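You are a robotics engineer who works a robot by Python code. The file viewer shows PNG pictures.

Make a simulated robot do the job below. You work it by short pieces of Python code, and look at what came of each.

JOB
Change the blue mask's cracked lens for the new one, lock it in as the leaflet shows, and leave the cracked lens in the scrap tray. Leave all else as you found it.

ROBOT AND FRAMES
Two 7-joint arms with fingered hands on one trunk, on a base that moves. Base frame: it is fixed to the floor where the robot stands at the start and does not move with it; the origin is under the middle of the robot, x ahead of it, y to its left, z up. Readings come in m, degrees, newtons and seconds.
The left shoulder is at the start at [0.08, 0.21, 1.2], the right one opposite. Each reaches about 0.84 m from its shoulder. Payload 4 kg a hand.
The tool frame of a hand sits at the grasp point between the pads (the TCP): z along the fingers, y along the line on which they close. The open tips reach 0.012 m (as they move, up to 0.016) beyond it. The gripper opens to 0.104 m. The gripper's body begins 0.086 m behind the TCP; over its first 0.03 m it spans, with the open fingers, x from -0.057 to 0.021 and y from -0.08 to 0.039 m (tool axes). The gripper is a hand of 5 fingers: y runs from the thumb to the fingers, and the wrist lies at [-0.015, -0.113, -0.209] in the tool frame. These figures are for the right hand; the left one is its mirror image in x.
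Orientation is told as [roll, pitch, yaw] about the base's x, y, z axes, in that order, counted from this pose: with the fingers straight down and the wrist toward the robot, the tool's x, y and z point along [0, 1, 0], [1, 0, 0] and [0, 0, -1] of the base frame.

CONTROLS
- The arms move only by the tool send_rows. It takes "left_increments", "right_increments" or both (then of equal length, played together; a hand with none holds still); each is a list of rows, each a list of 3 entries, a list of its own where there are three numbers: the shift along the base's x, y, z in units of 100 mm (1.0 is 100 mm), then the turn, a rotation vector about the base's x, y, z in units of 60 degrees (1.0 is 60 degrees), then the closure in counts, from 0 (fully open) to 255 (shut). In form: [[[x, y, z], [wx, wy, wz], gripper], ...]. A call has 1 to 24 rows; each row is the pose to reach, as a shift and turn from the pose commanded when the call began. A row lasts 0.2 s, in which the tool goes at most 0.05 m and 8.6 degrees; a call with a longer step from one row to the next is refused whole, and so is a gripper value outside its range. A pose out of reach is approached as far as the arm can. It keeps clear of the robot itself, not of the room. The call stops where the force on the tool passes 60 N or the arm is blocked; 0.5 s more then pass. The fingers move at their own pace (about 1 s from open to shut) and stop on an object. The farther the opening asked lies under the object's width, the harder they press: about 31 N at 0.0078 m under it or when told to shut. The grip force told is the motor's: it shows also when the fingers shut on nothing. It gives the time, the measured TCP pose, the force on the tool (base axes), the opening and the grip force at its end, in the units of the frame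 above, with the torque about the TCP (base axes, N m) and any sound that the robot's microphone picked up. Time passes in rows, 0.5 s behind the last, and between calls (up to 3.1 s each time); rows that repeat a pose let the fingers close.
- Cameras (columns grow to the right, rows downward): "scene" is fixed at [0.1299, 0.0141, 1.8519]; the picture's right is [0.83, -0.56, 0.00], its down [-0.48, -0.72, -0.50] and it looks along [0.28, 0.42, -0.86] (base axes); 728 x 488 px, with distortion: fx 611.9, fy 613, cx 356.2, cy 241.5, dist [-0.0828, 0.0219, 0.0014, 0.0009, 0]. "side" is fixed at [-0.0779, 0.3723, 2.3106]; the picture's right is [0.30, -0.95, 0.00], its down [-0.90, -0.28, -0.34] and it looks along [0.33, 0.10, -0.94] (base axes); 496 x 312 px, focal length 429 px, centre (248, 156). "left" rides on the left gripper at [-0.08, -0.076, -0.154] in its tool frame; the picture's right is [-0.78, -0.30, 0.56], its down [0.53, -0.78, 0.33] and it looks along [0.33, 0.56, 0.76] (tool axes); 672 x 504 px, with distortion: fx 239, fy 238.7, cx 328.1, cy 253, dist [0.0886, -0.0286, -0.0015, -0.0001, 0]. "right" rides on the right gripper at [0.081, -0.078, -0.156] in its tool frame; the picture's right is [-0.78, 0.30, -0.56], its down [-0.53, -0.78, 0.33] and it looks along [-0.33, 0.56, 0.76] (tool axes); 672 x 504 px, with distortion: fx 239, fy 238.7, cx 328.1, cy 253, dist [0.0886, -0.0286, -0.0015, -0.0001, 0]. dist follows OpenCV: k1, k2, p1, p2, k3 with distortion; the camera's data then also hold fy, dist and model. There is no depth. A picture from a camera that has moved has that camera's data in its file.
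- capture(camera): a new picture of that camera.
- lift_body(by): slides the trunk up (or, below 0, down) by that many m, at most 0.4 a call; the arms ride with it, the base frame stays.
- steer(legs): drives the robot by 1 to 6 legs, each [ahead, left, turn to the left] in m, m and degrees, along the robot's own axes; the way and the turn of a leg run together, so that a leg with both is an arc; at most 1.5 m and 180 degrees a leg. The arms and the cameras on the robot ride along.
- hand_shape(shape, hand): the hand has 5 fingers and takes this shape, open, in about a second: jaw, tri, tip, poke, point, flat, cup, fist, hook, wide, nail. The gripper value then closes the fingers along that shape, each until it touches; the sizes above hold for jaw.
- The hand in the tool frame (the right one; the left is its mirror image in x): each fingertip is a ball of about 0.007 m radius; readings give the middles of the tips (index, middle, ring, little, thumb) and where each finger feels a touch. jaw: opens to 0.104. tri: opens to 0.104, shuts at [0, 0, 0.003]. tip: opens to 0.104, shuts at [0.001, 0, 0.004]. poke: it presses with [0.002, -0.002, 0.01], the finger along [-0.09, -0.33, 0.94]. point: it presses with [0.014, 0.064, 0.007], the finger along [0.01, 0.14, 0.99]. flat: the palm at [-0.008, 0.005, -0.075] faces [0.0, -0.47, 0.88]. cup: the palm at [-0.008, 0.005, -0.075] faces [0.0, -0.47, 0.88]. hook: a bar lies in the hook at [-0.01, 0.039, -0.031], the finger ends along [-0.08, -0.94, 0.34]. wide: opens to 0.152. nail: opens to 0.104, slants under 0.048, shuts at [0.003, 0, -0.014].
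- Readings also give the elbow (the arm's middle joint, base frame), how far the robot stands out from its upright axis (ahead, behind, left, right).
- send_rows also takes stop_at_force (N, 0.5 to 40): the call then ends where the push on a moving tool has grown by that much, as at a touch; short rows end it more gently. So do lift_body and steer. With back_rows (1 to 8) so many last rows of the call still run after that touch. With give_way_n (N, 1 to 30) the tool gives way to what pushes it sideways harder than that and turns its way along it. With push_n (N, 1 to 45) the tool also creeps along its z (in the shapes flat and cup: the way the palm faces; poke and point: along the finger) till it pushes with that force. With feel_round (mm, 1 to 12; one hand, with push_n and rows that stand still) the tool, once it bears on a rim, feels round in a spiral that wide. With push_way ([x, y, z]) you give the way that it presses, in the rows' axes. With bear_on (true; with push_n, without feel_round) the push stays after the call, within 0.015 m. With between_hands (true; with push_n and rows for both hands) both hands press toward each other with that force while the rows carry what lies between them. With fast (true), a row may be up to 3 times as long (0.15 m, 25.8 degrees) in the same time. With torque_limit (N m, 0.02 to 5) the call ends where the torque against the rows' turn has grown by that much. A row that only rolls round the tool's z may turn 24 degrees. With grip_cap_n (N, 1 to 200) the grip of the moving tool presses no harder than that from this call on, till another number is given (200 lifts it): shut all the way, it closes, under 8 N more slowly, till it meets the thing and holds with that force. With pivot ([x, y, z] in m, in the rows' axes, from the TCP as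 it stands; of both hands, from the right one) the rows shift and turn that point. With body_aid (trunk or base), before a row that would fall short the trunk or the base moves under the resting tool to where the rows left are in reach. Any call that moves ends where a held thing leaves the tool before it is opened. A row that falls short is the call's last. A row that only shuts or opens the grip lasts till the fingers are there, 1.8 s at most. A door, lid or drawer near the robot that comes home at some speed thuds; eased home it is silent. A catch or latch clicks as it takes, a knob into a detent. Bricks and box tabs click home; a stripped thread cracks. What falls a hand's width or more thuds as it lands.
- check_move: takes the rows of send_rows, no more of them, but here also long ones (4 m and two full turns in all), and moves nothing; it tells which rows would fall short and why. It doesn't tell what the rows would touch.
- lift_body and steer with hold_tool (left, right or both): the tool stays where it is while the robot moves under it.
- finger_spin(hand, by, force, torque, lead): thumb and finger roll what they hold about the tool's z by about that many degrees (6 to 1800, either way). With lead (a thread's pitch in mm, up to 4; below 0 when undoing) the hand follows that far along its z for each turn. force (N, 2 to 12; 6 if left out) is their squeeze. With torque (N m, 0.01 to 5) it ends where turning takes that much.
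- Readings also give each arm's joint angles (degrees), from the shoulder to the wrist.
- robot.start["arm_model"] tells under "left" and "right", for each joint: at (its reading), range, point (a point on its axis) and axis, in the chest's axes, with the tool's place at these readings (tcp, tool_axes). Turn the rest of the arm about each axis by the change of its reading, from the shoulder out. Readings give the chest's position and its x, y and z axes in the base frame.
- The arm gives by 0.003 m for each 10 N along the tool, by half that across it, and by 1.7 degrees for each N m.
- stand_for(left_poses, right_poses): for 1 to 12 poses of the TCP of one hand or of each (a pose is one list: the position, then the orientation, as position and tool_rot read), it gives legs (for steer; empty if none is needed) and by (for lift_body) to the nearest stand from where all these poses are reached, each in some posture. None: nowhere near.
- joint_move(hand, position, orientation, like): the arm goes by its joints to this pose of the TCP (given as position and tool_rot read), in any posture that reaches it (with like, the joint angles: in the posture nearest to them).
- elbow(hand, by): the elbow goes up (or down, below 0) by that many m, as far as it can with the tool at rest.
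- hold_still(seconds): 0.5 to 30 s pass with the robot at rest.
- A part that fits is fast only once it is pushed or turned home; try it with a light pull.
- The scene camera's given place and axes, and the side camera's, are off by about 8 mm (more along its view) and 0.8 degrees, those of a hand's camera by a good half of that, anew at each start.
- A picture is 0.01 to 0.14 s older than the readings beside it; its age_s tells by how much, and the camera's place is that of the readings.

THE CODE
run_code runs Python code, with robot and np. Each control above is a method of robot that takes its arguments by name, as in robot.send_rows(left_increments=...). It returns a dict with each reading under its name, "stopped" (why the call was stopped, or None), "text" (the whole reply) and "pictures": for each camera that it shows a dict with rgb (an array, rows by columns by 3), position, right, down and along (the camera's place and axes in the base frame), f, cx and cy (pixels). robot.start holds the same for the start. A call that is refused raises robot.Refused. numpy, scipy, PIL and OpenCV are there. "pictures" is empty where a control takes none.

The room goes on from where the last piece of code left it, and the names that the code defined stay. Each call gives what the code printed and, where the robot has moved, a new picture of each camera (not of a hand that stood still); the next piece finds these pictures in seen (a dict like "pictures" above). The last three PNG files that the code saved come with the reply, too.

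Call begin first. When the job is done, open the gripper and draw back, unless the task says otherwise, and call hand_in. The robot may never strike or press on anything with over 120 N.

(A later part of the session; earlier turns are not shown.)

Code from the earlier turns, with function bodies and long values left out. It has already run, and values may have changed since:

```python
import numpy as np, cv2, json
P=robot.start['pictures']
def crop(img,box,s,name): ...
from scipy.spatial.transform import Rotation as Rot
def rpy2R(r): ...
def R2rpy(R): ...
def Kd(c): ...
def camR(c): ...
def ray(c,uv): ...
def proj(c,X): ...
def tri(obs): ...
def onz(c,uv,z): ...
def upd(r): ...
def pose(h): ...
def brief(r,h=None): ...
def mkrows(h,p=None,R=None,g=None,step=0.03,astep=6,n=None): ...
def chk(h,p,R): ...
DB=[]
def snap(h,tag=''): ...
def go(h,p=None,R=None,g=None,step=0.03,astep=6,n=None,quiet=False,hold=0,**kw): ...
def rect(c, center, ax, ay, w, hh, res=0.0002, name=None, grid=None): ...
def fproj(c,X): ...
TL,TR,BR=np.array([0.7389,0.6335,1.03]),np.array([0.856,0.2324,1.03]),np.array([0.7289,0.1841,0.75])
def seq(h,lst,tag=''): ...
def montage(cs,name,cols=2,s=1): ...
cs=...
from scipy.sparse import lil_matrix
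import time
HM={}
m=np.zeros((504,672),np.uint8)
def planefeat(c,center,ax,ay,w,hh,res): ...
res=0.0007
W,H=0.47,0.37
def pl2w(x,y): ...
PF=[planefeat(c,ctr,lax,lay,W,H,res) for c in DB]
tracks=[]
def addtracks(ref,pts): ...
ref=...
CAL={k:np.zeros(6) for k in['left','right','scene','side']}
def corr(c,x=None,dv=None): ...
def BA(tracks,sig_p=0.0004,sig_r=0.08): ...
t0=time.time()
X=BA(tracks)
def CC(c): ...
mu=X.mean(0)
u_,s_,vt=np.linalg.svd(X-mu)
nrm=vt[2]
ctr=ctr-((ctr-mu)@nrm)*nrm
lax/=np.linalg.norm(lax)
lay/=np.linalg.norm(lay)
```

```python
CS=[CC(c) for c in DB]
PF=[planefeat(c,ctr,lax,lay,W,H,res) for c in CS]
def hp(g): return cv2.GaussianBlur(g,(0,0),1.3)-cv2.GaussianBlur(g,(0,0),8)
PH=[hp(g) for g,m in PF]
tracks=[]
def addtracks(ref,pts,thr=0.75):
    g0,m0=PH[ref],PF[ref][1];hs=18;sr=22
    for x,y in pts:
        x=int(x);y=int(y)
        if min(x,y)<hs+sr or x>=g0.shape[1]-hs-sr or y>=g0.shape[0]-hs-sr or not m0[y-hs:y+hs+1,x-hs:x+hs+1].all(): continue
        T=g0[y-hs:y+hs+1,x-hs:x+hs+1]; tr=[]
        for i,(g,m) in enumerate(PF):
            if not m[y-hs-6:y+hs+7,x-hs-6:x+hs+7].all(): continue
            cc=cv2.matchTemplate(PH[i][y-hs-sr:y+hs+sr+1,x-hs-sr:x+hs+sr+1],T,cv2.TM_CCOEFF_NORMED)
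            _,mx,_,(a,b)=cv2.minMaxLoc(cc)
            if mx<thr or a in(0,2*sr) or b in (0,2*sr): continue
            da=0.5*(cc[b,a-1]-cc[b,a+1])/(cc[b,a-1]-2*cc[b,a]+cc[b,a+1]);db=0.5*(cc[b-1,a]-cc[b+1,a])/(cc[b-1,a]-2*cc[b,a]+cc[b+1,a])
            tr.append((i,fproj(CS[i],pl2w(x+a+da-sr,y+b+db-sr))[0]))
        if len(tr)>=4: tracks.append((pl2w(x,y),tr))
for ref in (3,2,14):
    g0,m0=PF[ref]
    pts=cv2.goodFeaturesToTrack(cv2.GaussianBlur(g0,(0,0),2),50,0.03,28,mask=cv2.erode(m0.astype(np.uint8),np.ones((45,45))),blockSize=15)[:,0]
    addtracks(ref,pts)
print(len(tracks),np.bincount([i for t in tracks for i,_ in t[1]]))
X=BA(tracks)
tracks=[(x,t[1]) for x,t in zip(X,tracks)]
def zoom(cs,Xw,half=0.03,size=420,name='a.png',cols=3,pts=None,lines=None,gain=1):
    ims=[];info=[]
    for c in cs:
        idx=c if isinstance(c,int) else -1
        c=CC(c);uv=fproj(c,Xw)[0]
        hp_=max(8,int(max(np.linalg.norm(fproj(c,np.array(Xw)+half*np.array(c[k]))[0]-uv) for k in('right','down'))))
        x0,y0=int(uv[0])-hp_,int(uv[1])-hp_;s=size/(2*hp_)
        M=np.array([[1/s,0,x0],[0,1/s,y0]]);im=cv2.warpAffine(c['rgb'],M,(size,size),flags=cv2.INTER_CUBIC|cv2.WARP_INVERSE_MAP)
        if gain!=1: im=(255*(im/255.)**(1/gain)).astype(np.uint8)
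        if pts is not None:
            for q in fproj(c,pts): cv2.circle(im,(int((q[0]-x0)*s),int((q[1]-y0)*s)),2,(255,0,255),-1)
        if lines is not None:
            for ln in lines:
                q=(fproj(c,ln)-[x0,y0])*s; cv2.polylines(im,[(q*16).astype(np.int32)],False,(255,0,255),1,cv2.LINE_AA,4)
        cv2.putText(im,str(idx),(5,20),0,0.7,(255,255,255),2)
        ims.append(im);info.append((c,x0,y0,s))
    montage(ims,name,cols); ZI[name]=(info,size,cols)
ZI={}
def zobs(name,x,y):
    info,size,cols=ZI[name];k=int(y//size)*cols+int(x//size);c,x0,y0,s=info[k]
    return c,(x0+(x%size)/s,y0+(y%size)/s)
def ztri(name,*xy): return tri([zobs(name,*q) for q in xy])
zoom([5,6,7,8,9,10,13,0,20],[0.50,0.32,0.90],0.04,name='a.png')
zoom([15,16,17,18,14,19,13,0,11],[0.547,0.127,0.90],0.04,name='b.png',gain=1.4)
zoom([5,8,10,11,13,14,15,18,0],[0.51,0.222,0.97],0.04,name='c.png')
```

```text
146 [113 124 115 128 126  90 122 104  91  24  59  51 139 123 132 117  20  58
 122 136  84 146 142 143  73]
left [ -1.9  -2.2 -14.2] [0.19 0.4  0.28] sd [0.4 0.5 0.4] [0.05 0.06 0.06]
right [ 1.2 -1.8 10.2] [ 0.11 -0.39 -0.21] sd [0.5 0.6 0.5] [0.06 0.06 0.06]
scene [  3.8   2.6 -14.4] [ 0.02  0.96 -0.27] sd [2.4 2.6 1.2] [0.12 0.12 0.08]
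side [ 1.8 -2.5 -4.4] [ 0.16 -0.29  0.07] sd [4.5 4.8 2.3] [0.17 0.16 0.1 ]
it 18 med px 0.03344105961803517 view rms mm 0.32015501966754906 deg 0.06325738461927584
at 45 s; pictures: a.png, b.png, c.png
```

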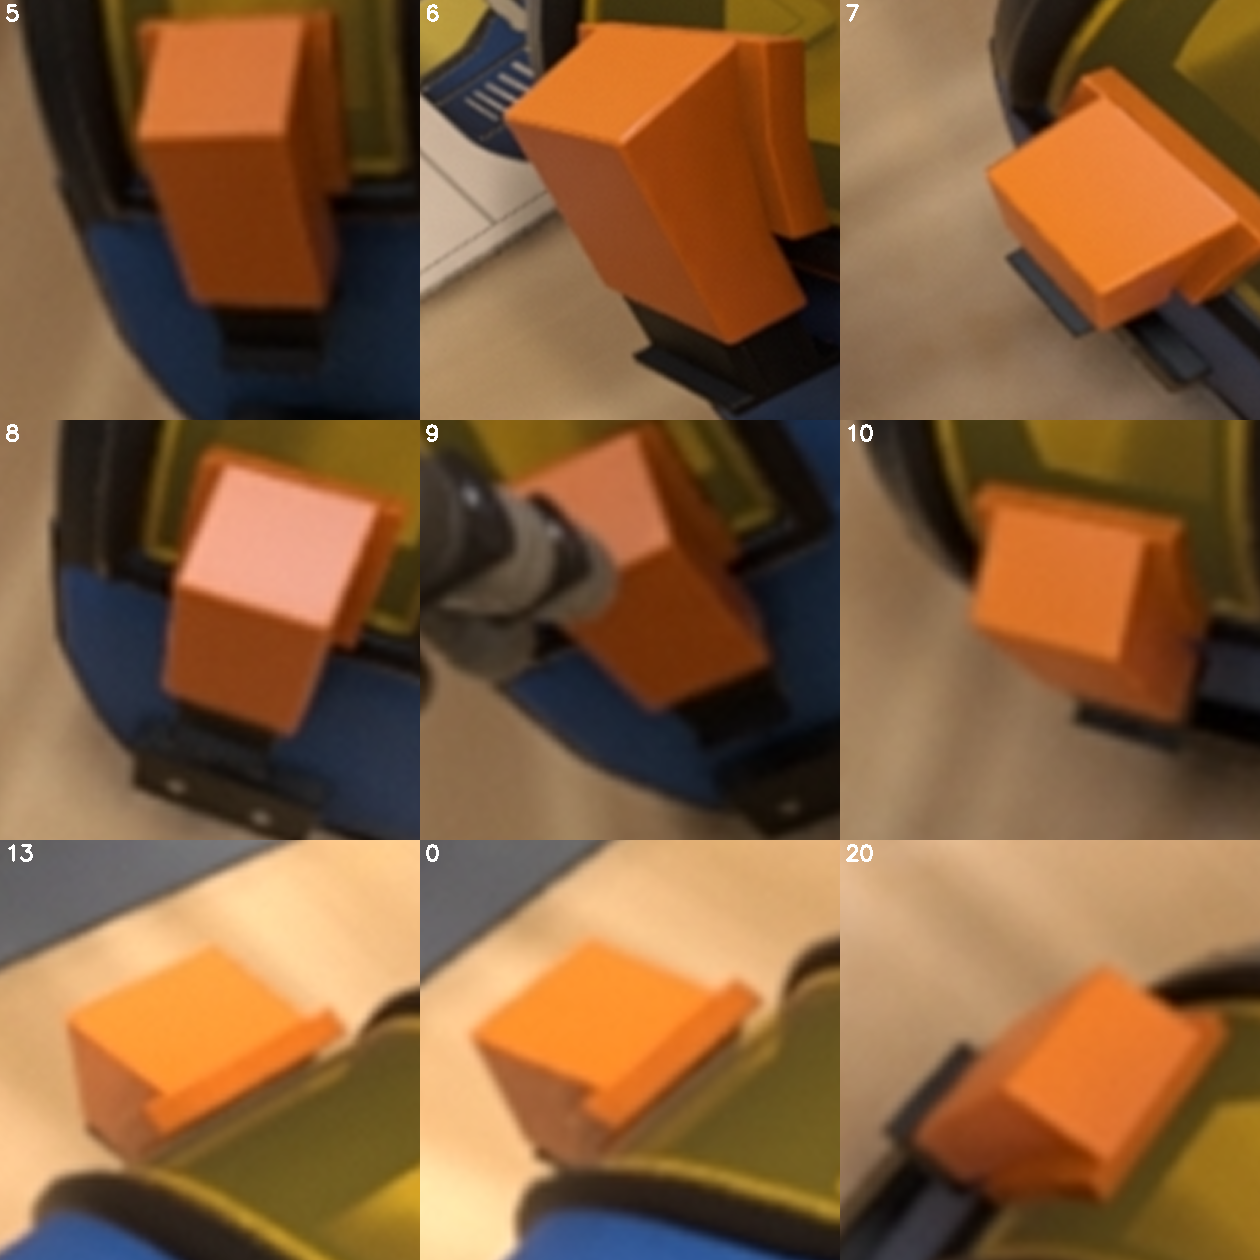

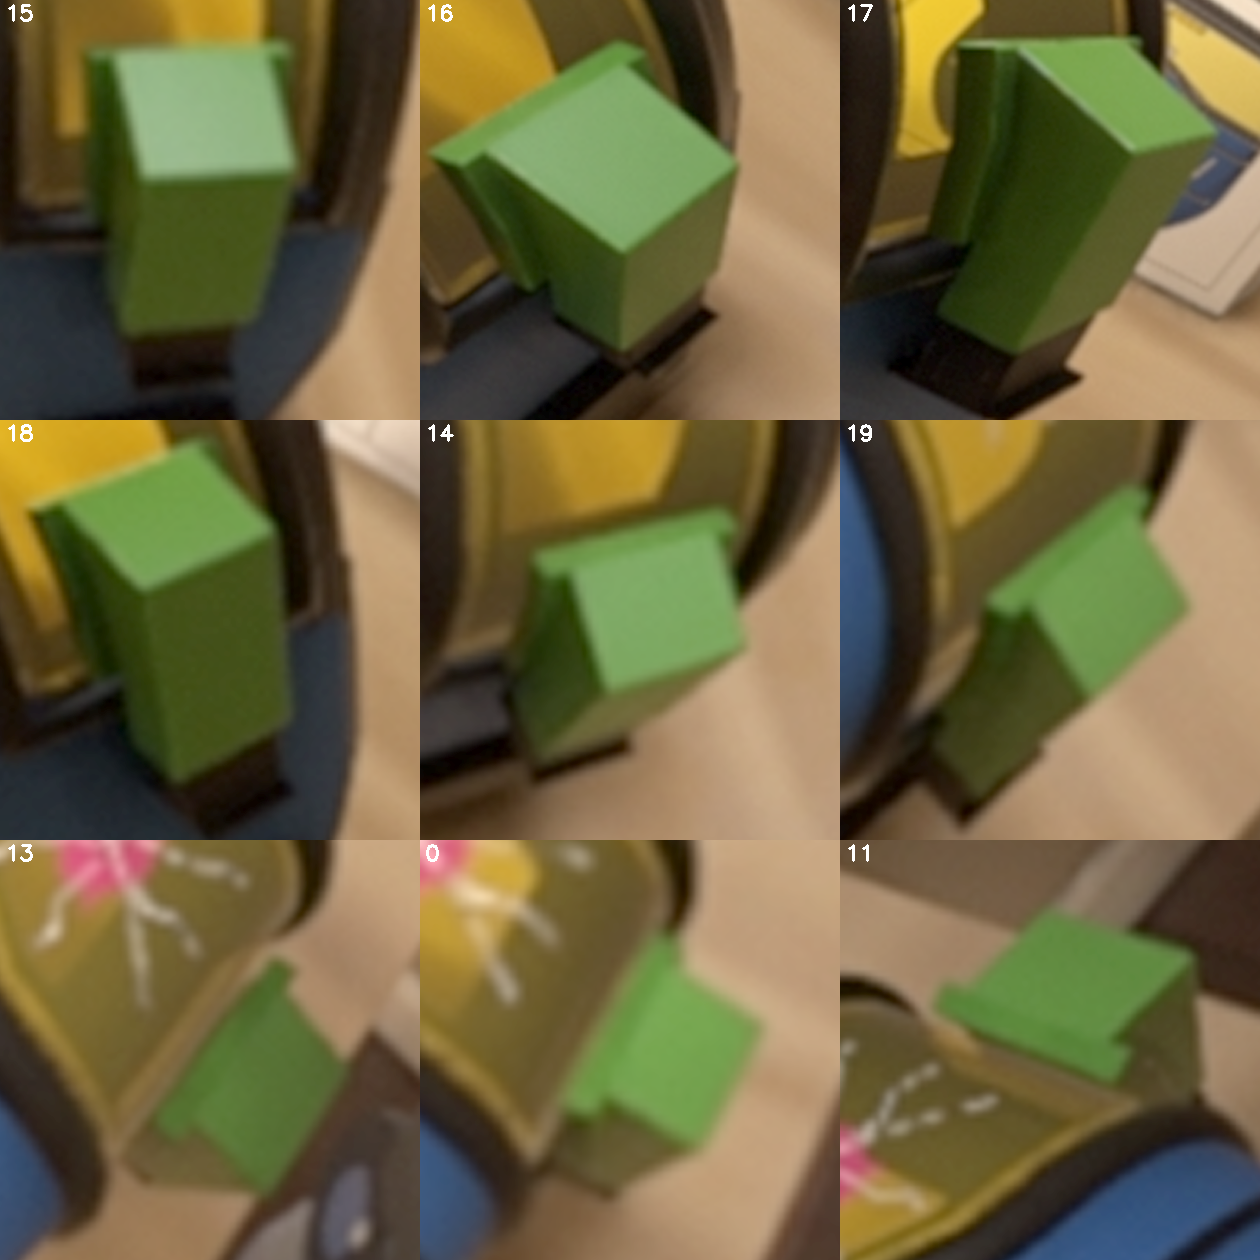

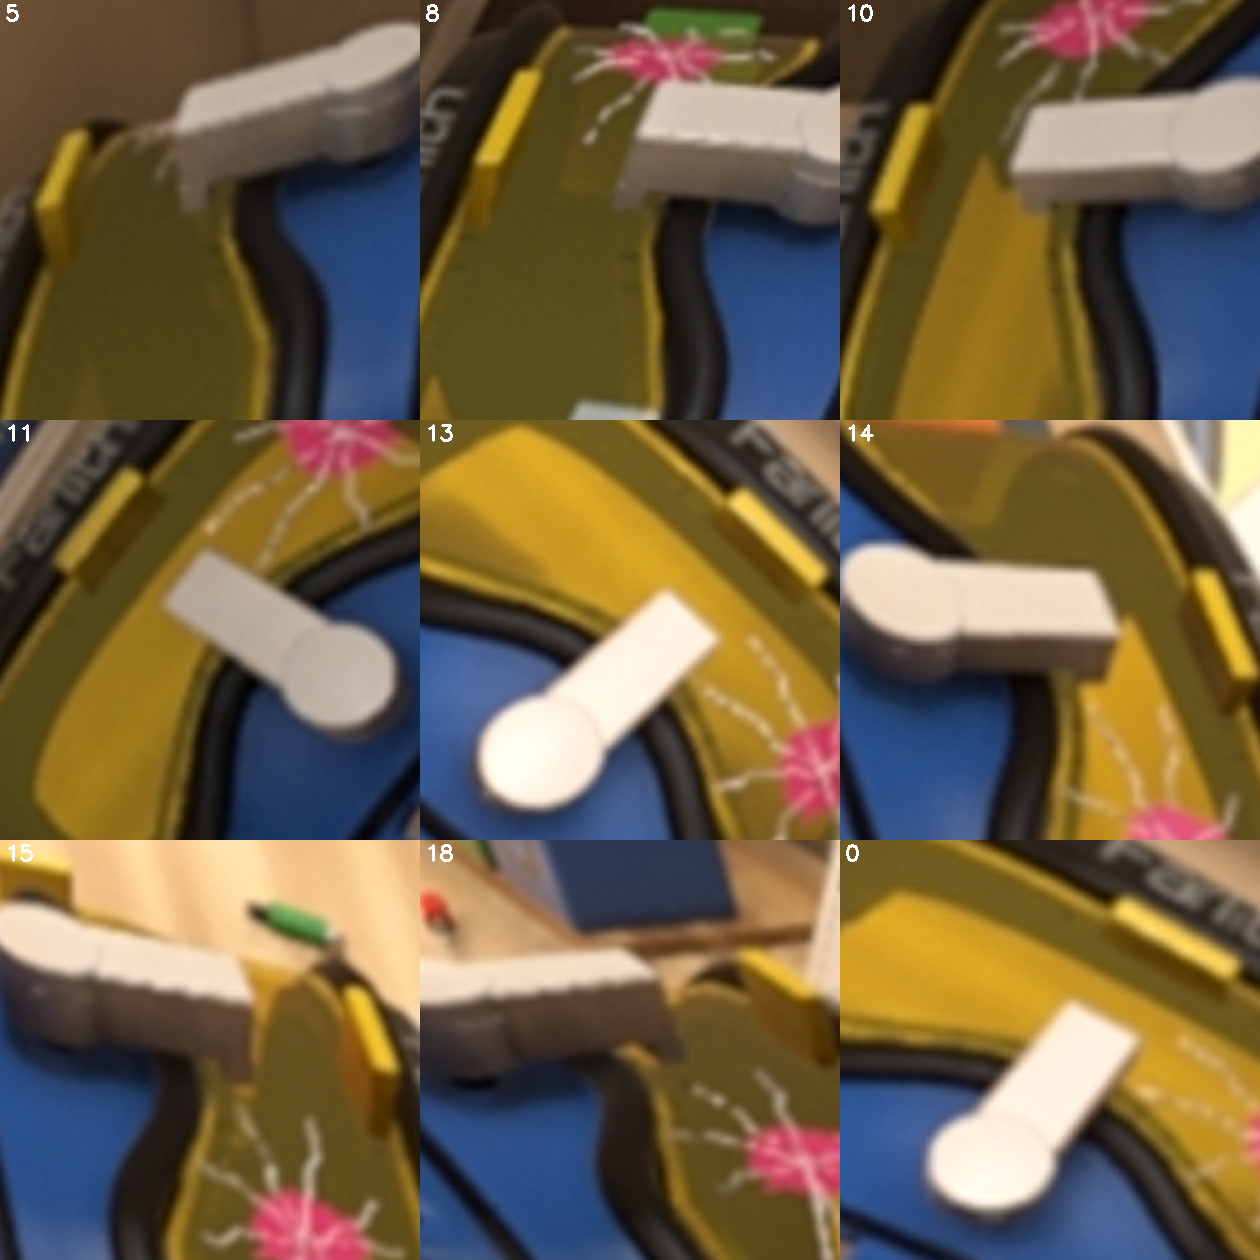

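```python
M={}
def zt(k,name,*xy):
    X,e=ztri(name,*xy);M[k]=X;print(k,X,np.abs(e).max())
zt('oOF','a.png',(138,138),(506,118),(987,175),(180,583),(973,623),(213,945),(590,938))
zt('oOR','a.png',(287,134),(623,146),(1099,295),(328,627),(1120,658),(68,1020),(472,1033))
zt('oIR','a.png',(303,18),(738,42),(1237,215),(378,505),(1143,535),(167,1095),(598,1088))
zt('oIF','a.png',(160,22),(597,32),(1104,99),(228,463),(997,508))
zt('oBOR','a.png',(325,305),(731,345),(292,735),(1102,331))
zt('oBOF','a.png',(192,302),(608,288),(165,690))
zt('oFlR','a.png',(330,12),(803,42),(402,512),(1182,522),(160,1133),(608,1130))
zt('gOF','b.png',(295,172),(738,163),(1217,131),(275,528),(746,648))
zt('gOR','b.png',(142,180),(624,252),(1132,153),(143,590),(608,692))
zt('gIR','b.png',(115,55),(484,152),(1018,47),(65,508),(572,572))
zt('gIF','b.png',(262,52),(622,65),(197,452),(712,532))
zt('gBOR','b.png',(128,335),(620,350),(1015,354),(175,785))
zt('gBOF','b.png',(258,325),(718,272),(1112,305),(290,720))
zt('gBIR','b.png',(940,316),(553,312),(130,742))
zt('gFlR','b.png',(430,152),(960,46),(33,511),(533,552))
zt('gFlRb','b.png',(524,289),(932,238),(95,672))
zt('cL','c.png',(163,602),(667,589),(1095,571),(1072,1000),(1012,170))
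zt('cR','c.png',(207,549),(720,637),(1119,634),(1140,1037),(1028,105))
zt('hub','c.png',(340,675),(540,752),(903,592),(992,1163))
zt('tLR','c.png',(728,497),(1113,917),(1195,571),(895,210))
zt('tLF','c.png',(742,487),(1126,897),(1216,570),(874,209))
zt('tRR','c.png',(815,587),(1230,982),(1233,677),(930,104))
zt('tRF','c.png',(829,572),(1243,962),(1254,677),(911,105))
d=(M['oOF']+M['oOR']-M['gOF']-M['gOR'])/2;th=np.degrees(np.arctan2(d[1],d[0]))-90;print(th,d)
Rm=Rot.from_euler('z',th,degrees=True).as_matrix();O=(M['oOF']+M['oOR']+M['gOF']+M['gOR'])/4;O[2]=0;print(O)
def toM(X): return (np.array(X)-O)@Rm
def fromM(X): return np.array(X,float)@Rm.T+O
for k,v in M.items(): print(k,(toM(v)*1000).round(1))
```

```text
oOF [0.5034 0.3282 0.9289] 1.0
oOR [0.4791 0.3217 0.9286] 2.0
oIR [0.4842 0.3019 0.9346] 1.4
oIF [0.5081 0.3083 0.9352] 1.7
oBOR [0.4787 0.3224 0.8823] 1.2
oBOF [0.504  0.3284 0.8816] 0.6
oFlR [0.4811 0.2972 0.9311] 1.3
gOF [0.5567 0.1151 0.9301] 0.8
gOR [0.5323 0.1089 0.9299] 0.7
gIR [0.5272 0.1286 0.9351] 1.1
gIF [0.5515 0.1358 0.9342] 0.4
gBOR [0.5325 0.1092 0.8823] 1.5
gBOF [0.5568 0.1148 0.8829] 1.0
gBIR [0.5282 0.1207 0.884 ] 1.5
gFlR [0.5229 0.1329 0.9316] 1.8
gFlRb [0.5243 0.1224 0.9007] 2.6
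cL [0.5139 0.2245 0.9863] 0.8
cR [0.517  0.212  0.9866] 0.7
hub [0.4834 0.21   0.9866] 0.8
tLR [0.534  0.2346 0.9819] 0.9
tLF [0.5379 0.2356 0.9826] 1.0
tRR [0.5393 0.2114 0.982 ] 0.5
tRF [0.5436 0.2126 0.9823] 0.4
14.039408805723014 [-0.05325  0.21295 -0.00125]
[0.517875 0.218475 0.      ]
oOF [ 12.6 110.  928.9]
oOR [-12.6 109.5 928.6]
oIR [-12.4  89.1 934.6]
oIF [ 12.3  89.5 935.2]
oBOR [-12.8 110.3 882.3]
oBOF [ 13.2 110.  881.6]
oFlR [-16.6  85.3 931.1]
gOF [  12.6 -109.7  930.1]
gOR [ -12.6 -109.8  929.9]
gIR [-12.8 -89.5 935.1]
gIF [ 12.6 -88.4 934.2]
gBOR [ -12.3 -109.6  882.3]
gBOF [  12.6 -110.   882.9]
gBIR [-13.7 -97.4 884. ]
gFlR [-15.9 -84.2 931.6]
gFlRb [-17.1 -94.8 900.7]
cL [ -2.4   6.8 986.3]
cR [ -2.4  -6.1 986.6]
hub [-3.550e+01  1.000e-01  9.866e+02]
tLR [ 19.6  11.7 981.9]
tLF [ 23.6  11.8 982.6]
tRR [ 19.1 -12.1 982. ]
tRF [ 23.5 -11.9 982.3]
at 45 s; pictures: none, as the robot has not moved
```

```python
zoom([5,12,15,18],fromM([-0.03,0,0.83]),0.15,size=700,name='a.png',cols=2,gain=1.5)
zoom([12,20,9,10],[0.475,0.45,0.81],0.14,size=700,name='b.png',cols=2)
```

```text
at 45 s; pictures: a.png, b.png
```

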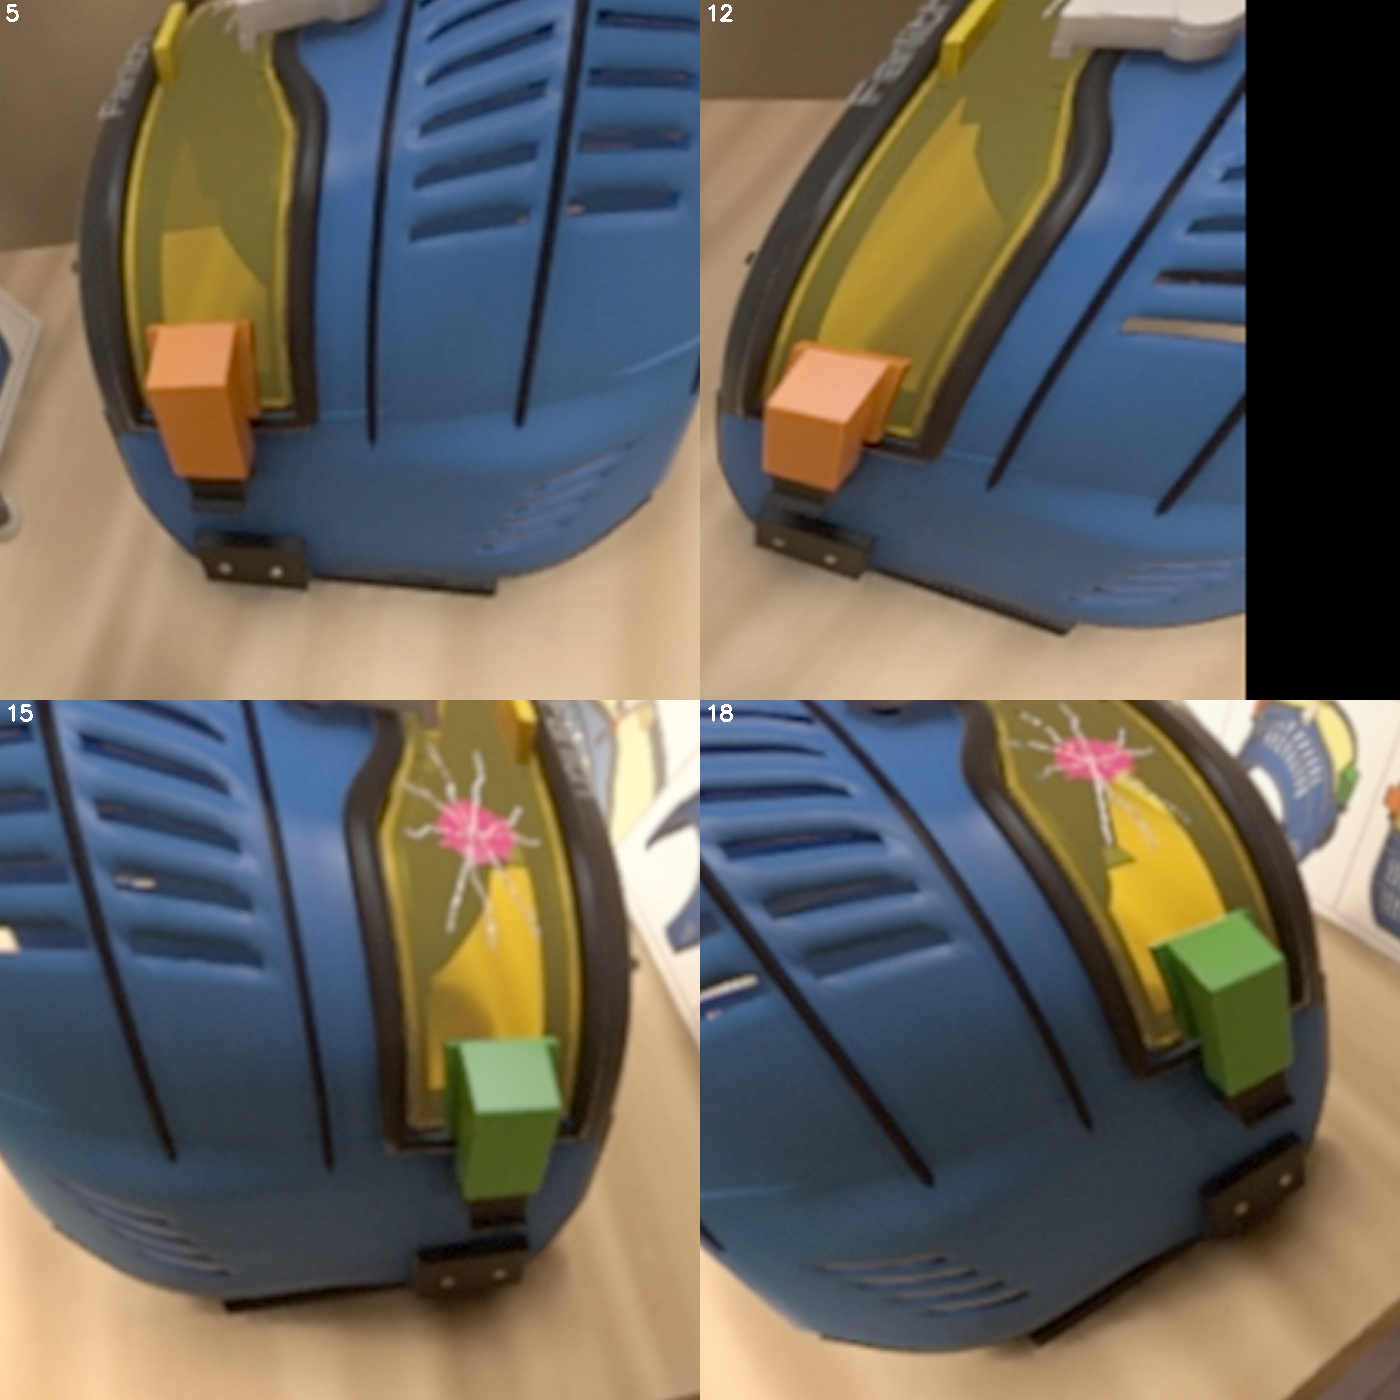

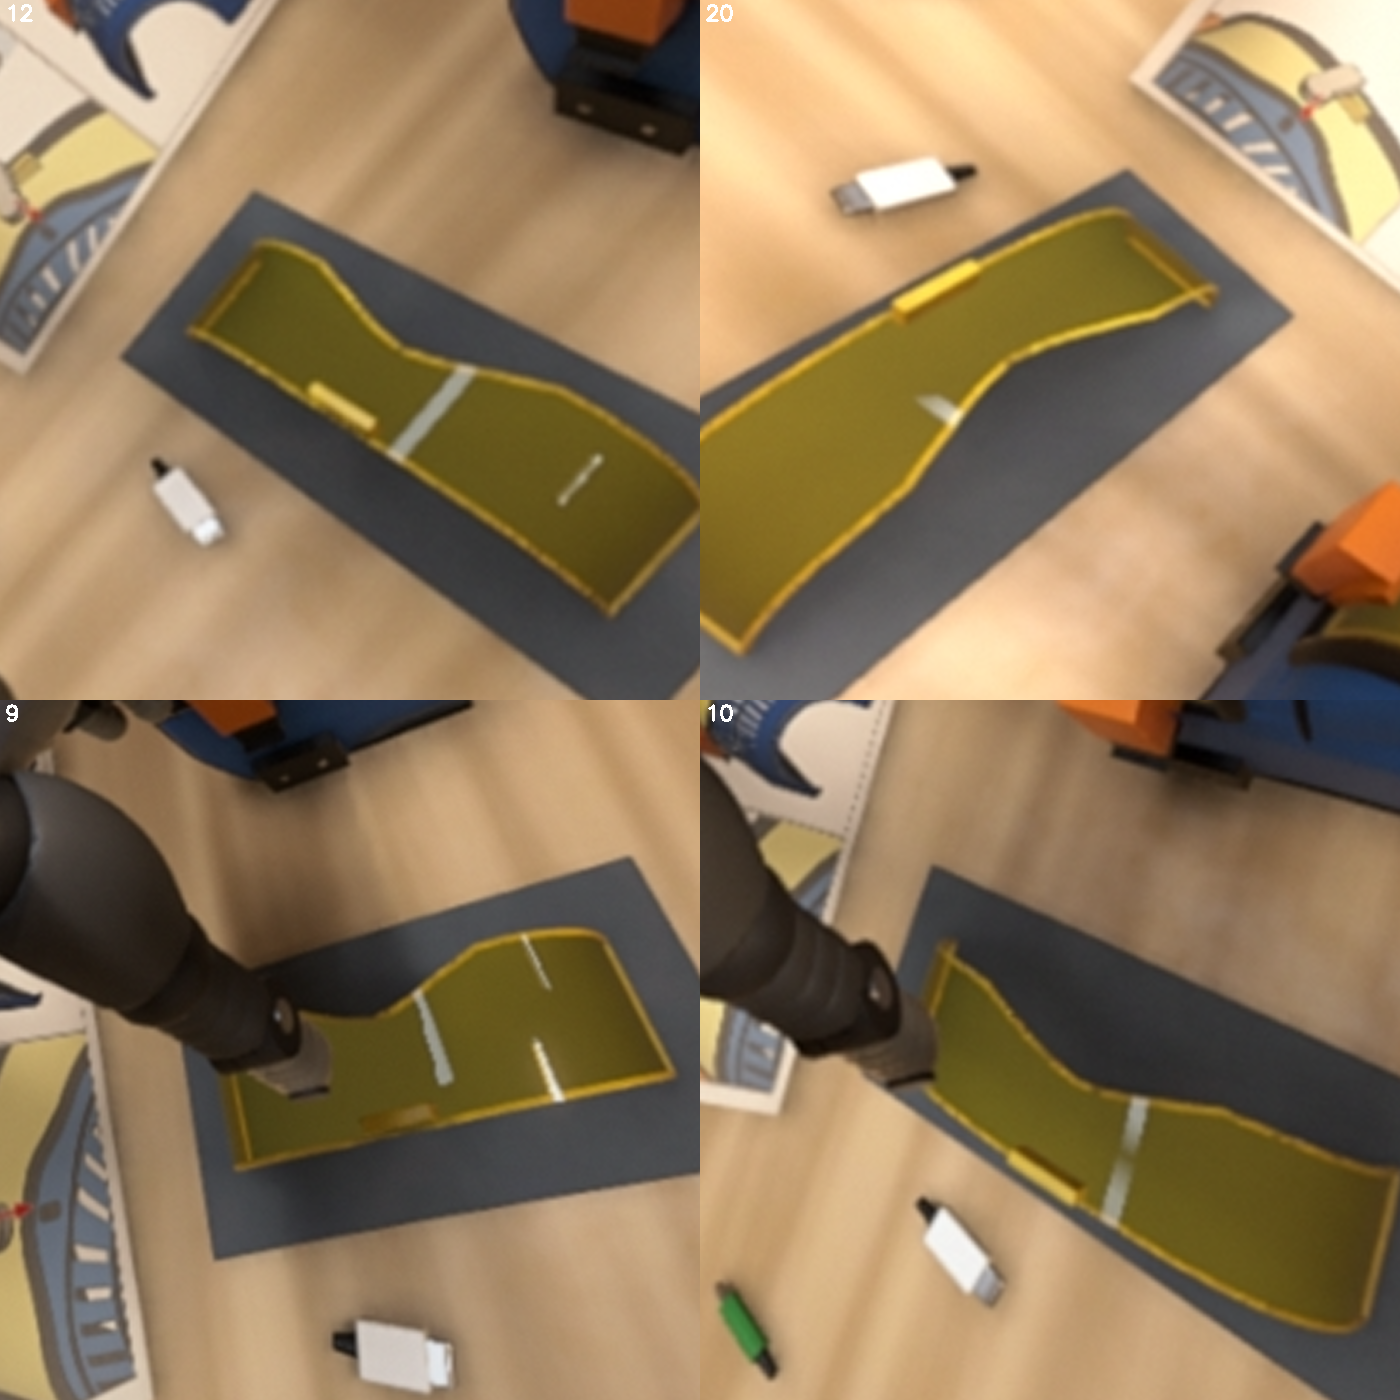

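```python
def zt(k,name,*xy):
    X,e=ztri(name,*xy);M[k]=X;print(k,X,'M',(toM(X)*1000).round(1),np.abs(e).max())
zt('footL','a.png',(496,594),(1068,634))
zt('footR','a.png',(226,1313),(1036,1346))
zt('lensBL_L','a.png',(291,406),(915,437))
zt('lensBL_R','a.png',(408,1127),(1146,1048))
zt('matFR','b.png',(255,190),(1294,315),(933,865))
zt('matFL','b.png',(121,356),(1127,168),(215,1260))
zt('nTabF','b.png',(312,387),(978,263),(1012,1157))
zt('nTabR','b.png',(374,425),(894,303),(1081,1199))
zt('nNose','b.png',(402,349),(1009,360),(368,1018),(1097,1089))
zt('nRR','b.png',(741,655),(605,935),(1399,1172))
zt('nRL','b.png',(611,615),(675,1076))
zt('nSh','b.png',(558,388),(905,487),(474,947),(1226,1110))
zt('nFR','b.png',(1208,305),(953,942))
zoom([20,12,5,9,8,10,11,7,6],[0.39,0.43,0.78],0.07,size=450,name='a.png')
zoom([20,12,13,0,14,10,11,7,6],[0.57,0.47,0.78],0.07,size=450,name='b.png')
```

```text
footL [0.4059 0.2784 0.7707] M [-94.1  85.3 770.7] 0.2
footR [0.4494 0.109  0.7821] M [-93.  -89.6 782.1] 0.4
lensBL_L [0.4722 0.298  0.8939] M [-25.   88.2 893.9] 0.1
lensBL_R [0.5133 0.1225 0.9016] M [-27.7 -92.  901.6] 0.6
matFR [0.5742 0.4242 0.7838] M [104.5 185.9 783.8] 0.2
matFL [0.5484 0.5293 0.7843] M [105.  294.1 784.3] 0.5
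nTabF [0.4571 0.4728 0.8678] M [  2.7 261.5 867.8] 1.3
nTabR [0.4336 0.4666 0.8696] M [-21.6 261.2 869.6] 1.7
nNose [0.4523 0.4395 0.8544] M [-10.  230.3 854.4] 4.6
nRR [0.3701 0.4031 0.791 ] M [-98.6 215.  791. ] 0.6
nRL [0.3582 0.4526 0.7826] M [-98.1 265.9 782.6] 0.4
nSh [0.4152 0.4154 0.8504] M [-51.8 216.  850.4] 1.4
nFR [0.5482 0.4511 0.7711] M [ 85.9 218.3 771.1] 0.2
at 45 s; pictures: a.png, b.png
```

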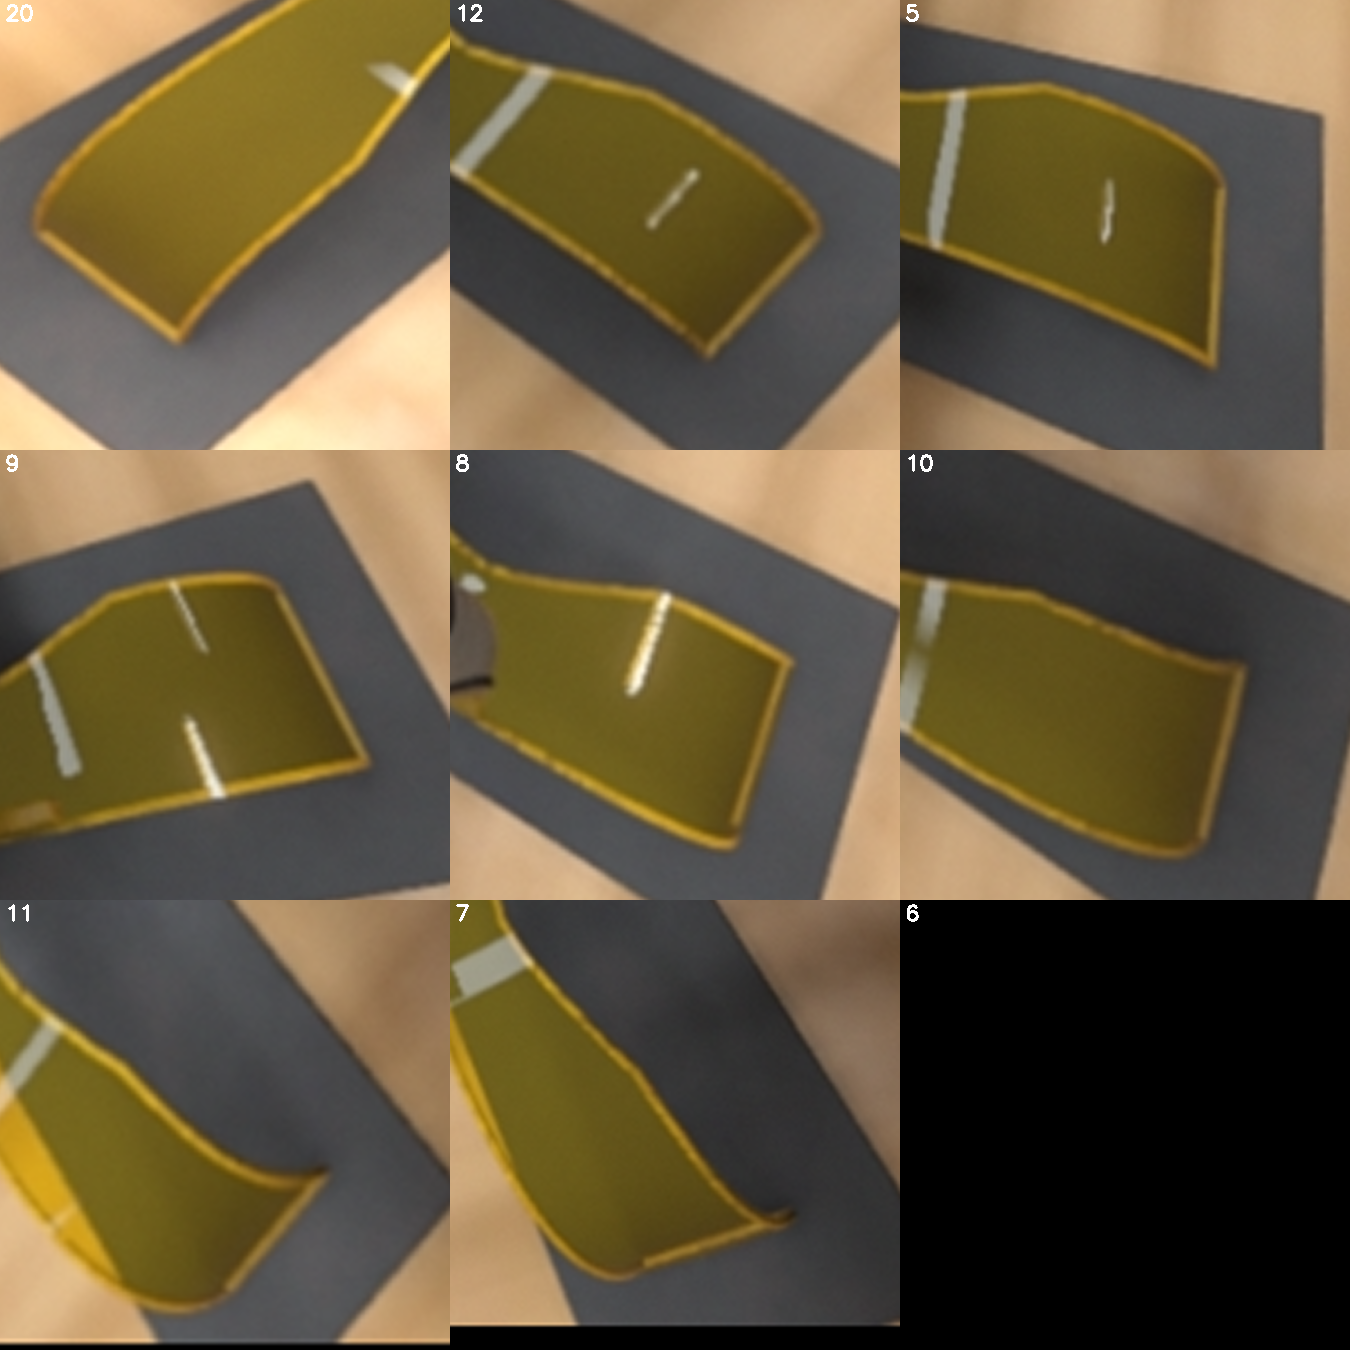

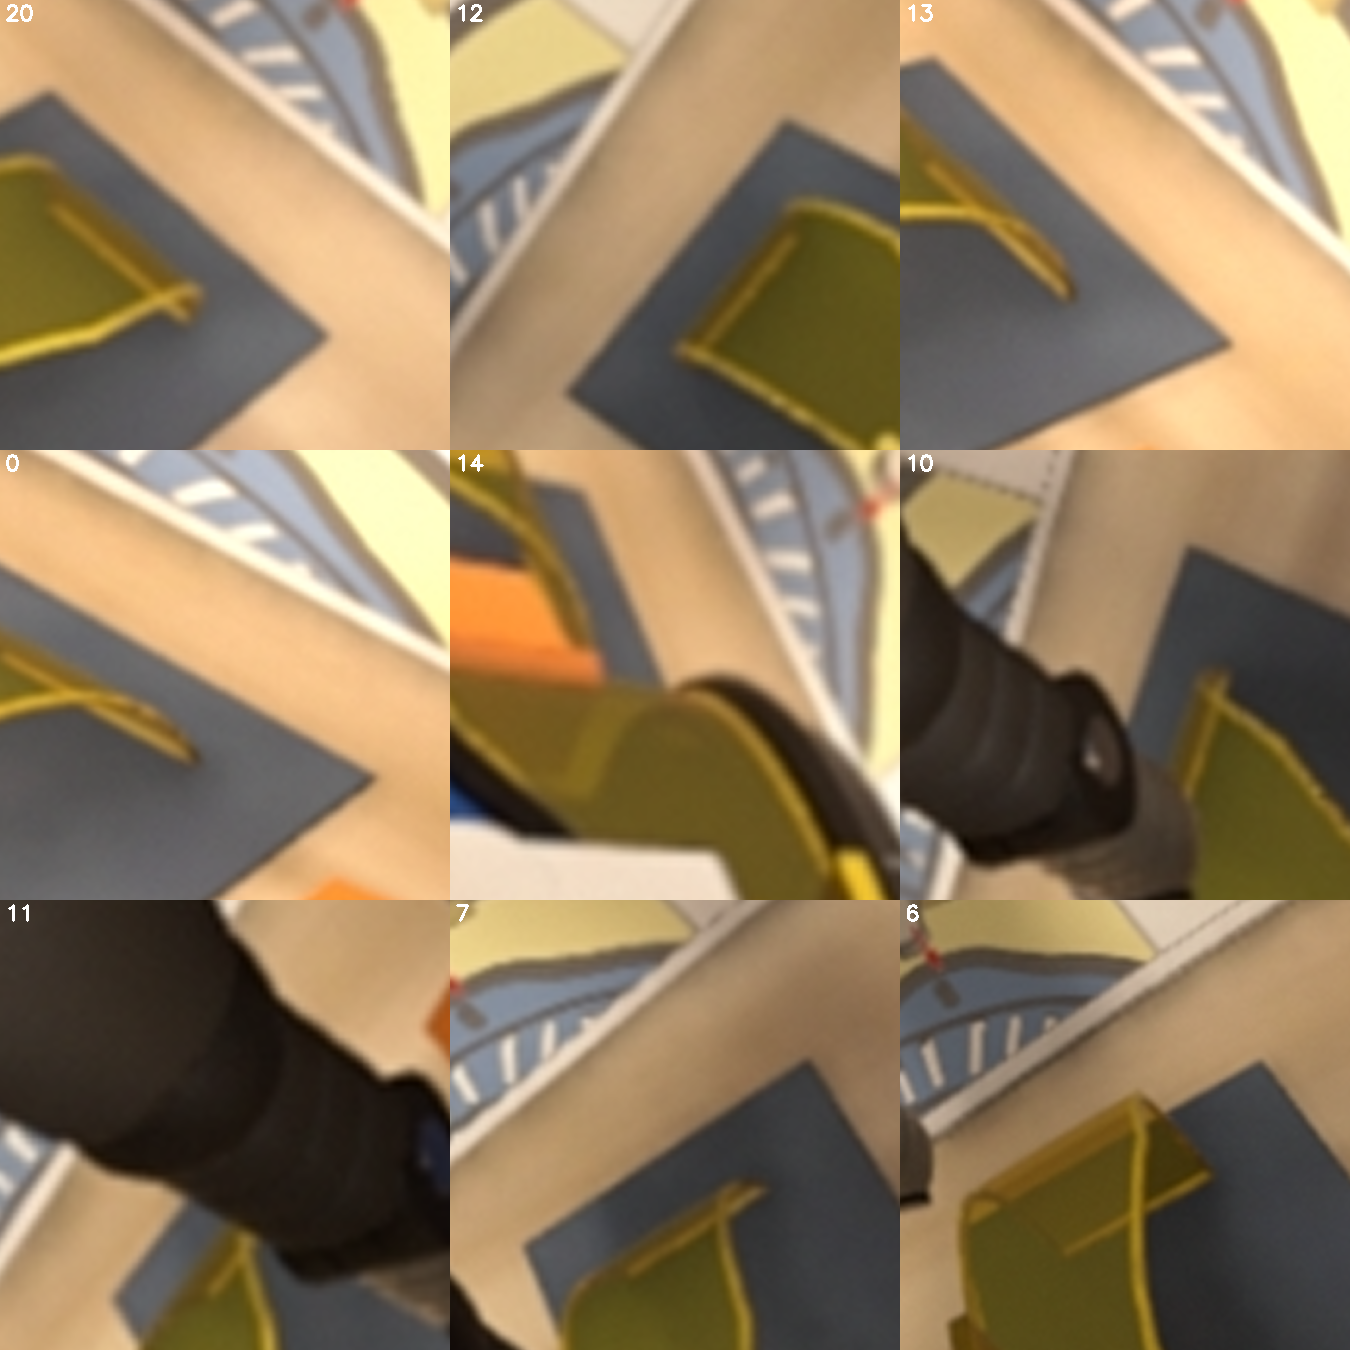

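```python
zt('nRR','a.png',(179,344),(821,232),(790,660),(1244,666),(327,1170),(794,1212))
zt('nRL','a.png',(36,230),(709,357),(1214,367),(368,766))
zt('nSh','a.png',(358,162),(650,95),(1046,86),(110,597),(1036,595),(125,1068),(638,1073))
zt('nFR','b.png',(188,322),(1072,298),(198,762),(766,1188),(1211,1176))
zt('nFL','b.png',(52,203),(925,165),(630,1275),(1064,1252),(210,1293))
go('right',[0.50,0.05,1.12],rpy2R([0,0,14]))
ims=[]
for sh in ['tip','tri','jaw']:
    r=upd(robot.hand_shape(shape=sh,hand='right'))
    for g in [0,120,170,200,230,255]:
        r=go('right',g=g,quiet=True,hold=1); print(sh,g,r['right_opening'],r['right_gripper_force'],r['right_fingertips'])
        if g in(170,255): ims.append(snap('right',sh+str(g))['rgb'][170:440,230:500])
montage(ims,'a.png',2,1.7)
```

```text
nRR [0.3701 0.4035 0.7842] M [-98.5 215.3 784.2] 1.1
nRL [0.3584 0.4531 0.7842] M [-97.8 266.3 784.2] 1.0
nSh [0.4151 0.4155 0.8503] M [-51.9 216.1 850.3] 0.8
nFR [0.5435 0.4473 0.7827] M [ 80.4 215.8 782.7] 0.4
nFL [0.531  0.4941 0.785 ] M [ 79.6 264.2 785. ] 0.5
right p [0.5017, 0.0519, 1.1192] rot [0.1, -0.2, 14.1] F [0.6, -0.3, -0.5] T [-0.01, 0.01, -0.01] open 0.1036 gf 0.0
{"right joints allow a turn about the tool's z of": [120.0, -150.0]}
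tip 0 0.1039 0.1 [[-0.0003, 0.0578, 0.0021], [-0.0089, -0.004, -0.0464], [-0.0249, -0.007, -0.0554], [-0.0368, -0.008, -0.0629], [-0.0001, -0.0599, 0.0022]]
tip 120 0.0543 0.0 [[-0.0006, 0.034, 0.0044], [-0.0089, -0.004, -0.0464], [-0.0249, -0.007, -0.0554], [-0.0359, -0.0079, -0.0629], [0.0001, -0.0347, 0.0029]]
tip 170 0.0328 0.0 [[0.0, 0.0237, 0.0036], [-0.0089, -0.004, -0.0464], [-0.0249, -0.007, -0.0554], [-0.0373, -0.0084, -0.0616], [0.0002, -0.0252, 0.0038]]
pic 25 right tip170
tip 200 0.0208 0.0 [[0.0006, 0.0176, 0.0045], [-0.0075, -0.0036, -0.047], [-0.0249, -0.007, -0.0554], [-0.0358, -0.0075, -0.0617], [-0.0004, -0.0195, 0.0036]]
tip 230 0.0121 0.2 [[0.0012, 0.0118, 0.0035], [-0.0088, -0.0041, -0.0471], [-0.0247, -0.0075, -0.0563], [-0.0358, -0.0075, -0.0617], [0.0003, -0.0132, 0.0042]]
tip 255 0.0 31.1 [[0.0021, 0.0043, 0.0035], [-0.0073, -0.002, -0.0499], [-0.0249, -0.0071, -0.0592], [-0.0364, -0.008, -0.0649], [-0.0042, -0.0011, 0.0025]]
pic 26 right tip255
tri 0 0.1016 0.2 [[0.0088, 0.0584, 0.0028], [-0.0077, 0.0592, 0.0038], [-0.0248, -0.0073, -0.0547], [-0.0363, -0.0088, -0.0624], [0.0001, -0.0585, 0.0019]]
tri 120 0.0542 0.1 [[0.0074, 0.0354, 0.0033], [-0.0089, 0.0342, 0.0034], [-0.0248, -0.0073, -0.0547], [-0.0364, -0.0078, -0.0618], [-0.0002, -0.0345, 0.0031]]
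tri 170 0.0335 0.1 [[0.0089, 0.0246, 0.0034], [-0.0087, 0.0239, 0.0041], [-0.0248, -0.0073, -0.0547], [-0.0356, -0.0078, -0.0623], [0.0, -0.026, 0.0024]]
pic 27 right tri170
tri 200 0.021 0.1 [[0.0081, 0.0177, 0.0036], [-0.0089, 0.0192, 0.0039], [-0.0248, -0.0073, -0.0547], [-0.0371, -0.0085, -0.0621], [-0.0004, -0.018, 0.0025]]
tri 230 0.009 0.0 [[0.0094, 0.0122, 0.004], [-0.0087, 0.0117, 0.0046], [-0.0254, -0.0067, -0.056], [-0.0355, -0.0077, -0.0625], [0.0001, -0.0131, 0.0028]]
tri 255 0.0 30.6 [[0.0091, 0.0008, 0.0038], [-0.0102, -0.0003, 0.0022], [-0.0249, -0.0066, -0.0585], [-0.0364, -0.0077, -0.0655], [0.0002, -0.001, 0.0013]]
pic 28 right tri255
jaw 0 0.0962 0.0 [[0.0058, 0.0573, 0.0028], [-0.011, 0.059, 0.0047], [-0.0282, 0.0602, -0.0004], [-0.0432, 0.0572, -0.0192], [0.0014, -0.0585, 0.0021]]
jaw 120 0.0545 0.0 [[0.0064, 0.0337, 0.0045], [-0.0114, 0.0351, 0.0041], [-0.0279, 0.0353, 0.0001], [-0.0429, 0.0372, -0.0122], [0.0001, -0.0351, 0.0034]]
jaw 170 0.0347 0.0 [[0.0062, 0.0228, 0.0041], [-0.0111, 0.0236, 0.0036], [-0.0275, 0.0246, 0.0], [-0.0441, 0.0266, -0.0127], [0.0006, -0.0241, 0.0031]]
pic 29 right jaw170
jaw 200 0.0221 0.2 [[0.0062, 0.0175, 0.0041], [-0.0117, 0.0176, 0.0037], [-0.0274, 0.0185, -0.0001], [-0.0427, 0.021, -0.0123], [0.0001, -0.0176, 0.0027]]
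jaw 230 0.0109 0.0 [[0.0065, 0.0107, 0.003], [-0.0117, 0.0122, 0.0037], [-0.0283, 0.0129, -0.0004], [-0.0428, 0.015, -0.0118], [0.0004, -0.0107, 0.0016]]
jaw 255 0.0 30.8 [[0.0068, 0.0064, 0.0042], [-0.0096, 0.0038, 0.0039], [-0.0274, 0.0038, 0.0001], [-0.0422, 0.0054, -0.0113], [0.0001, 0.0027, 0.0004]]
pic 30 right jaw255
at 70 s; pictures: scene, right, side, a.png
```

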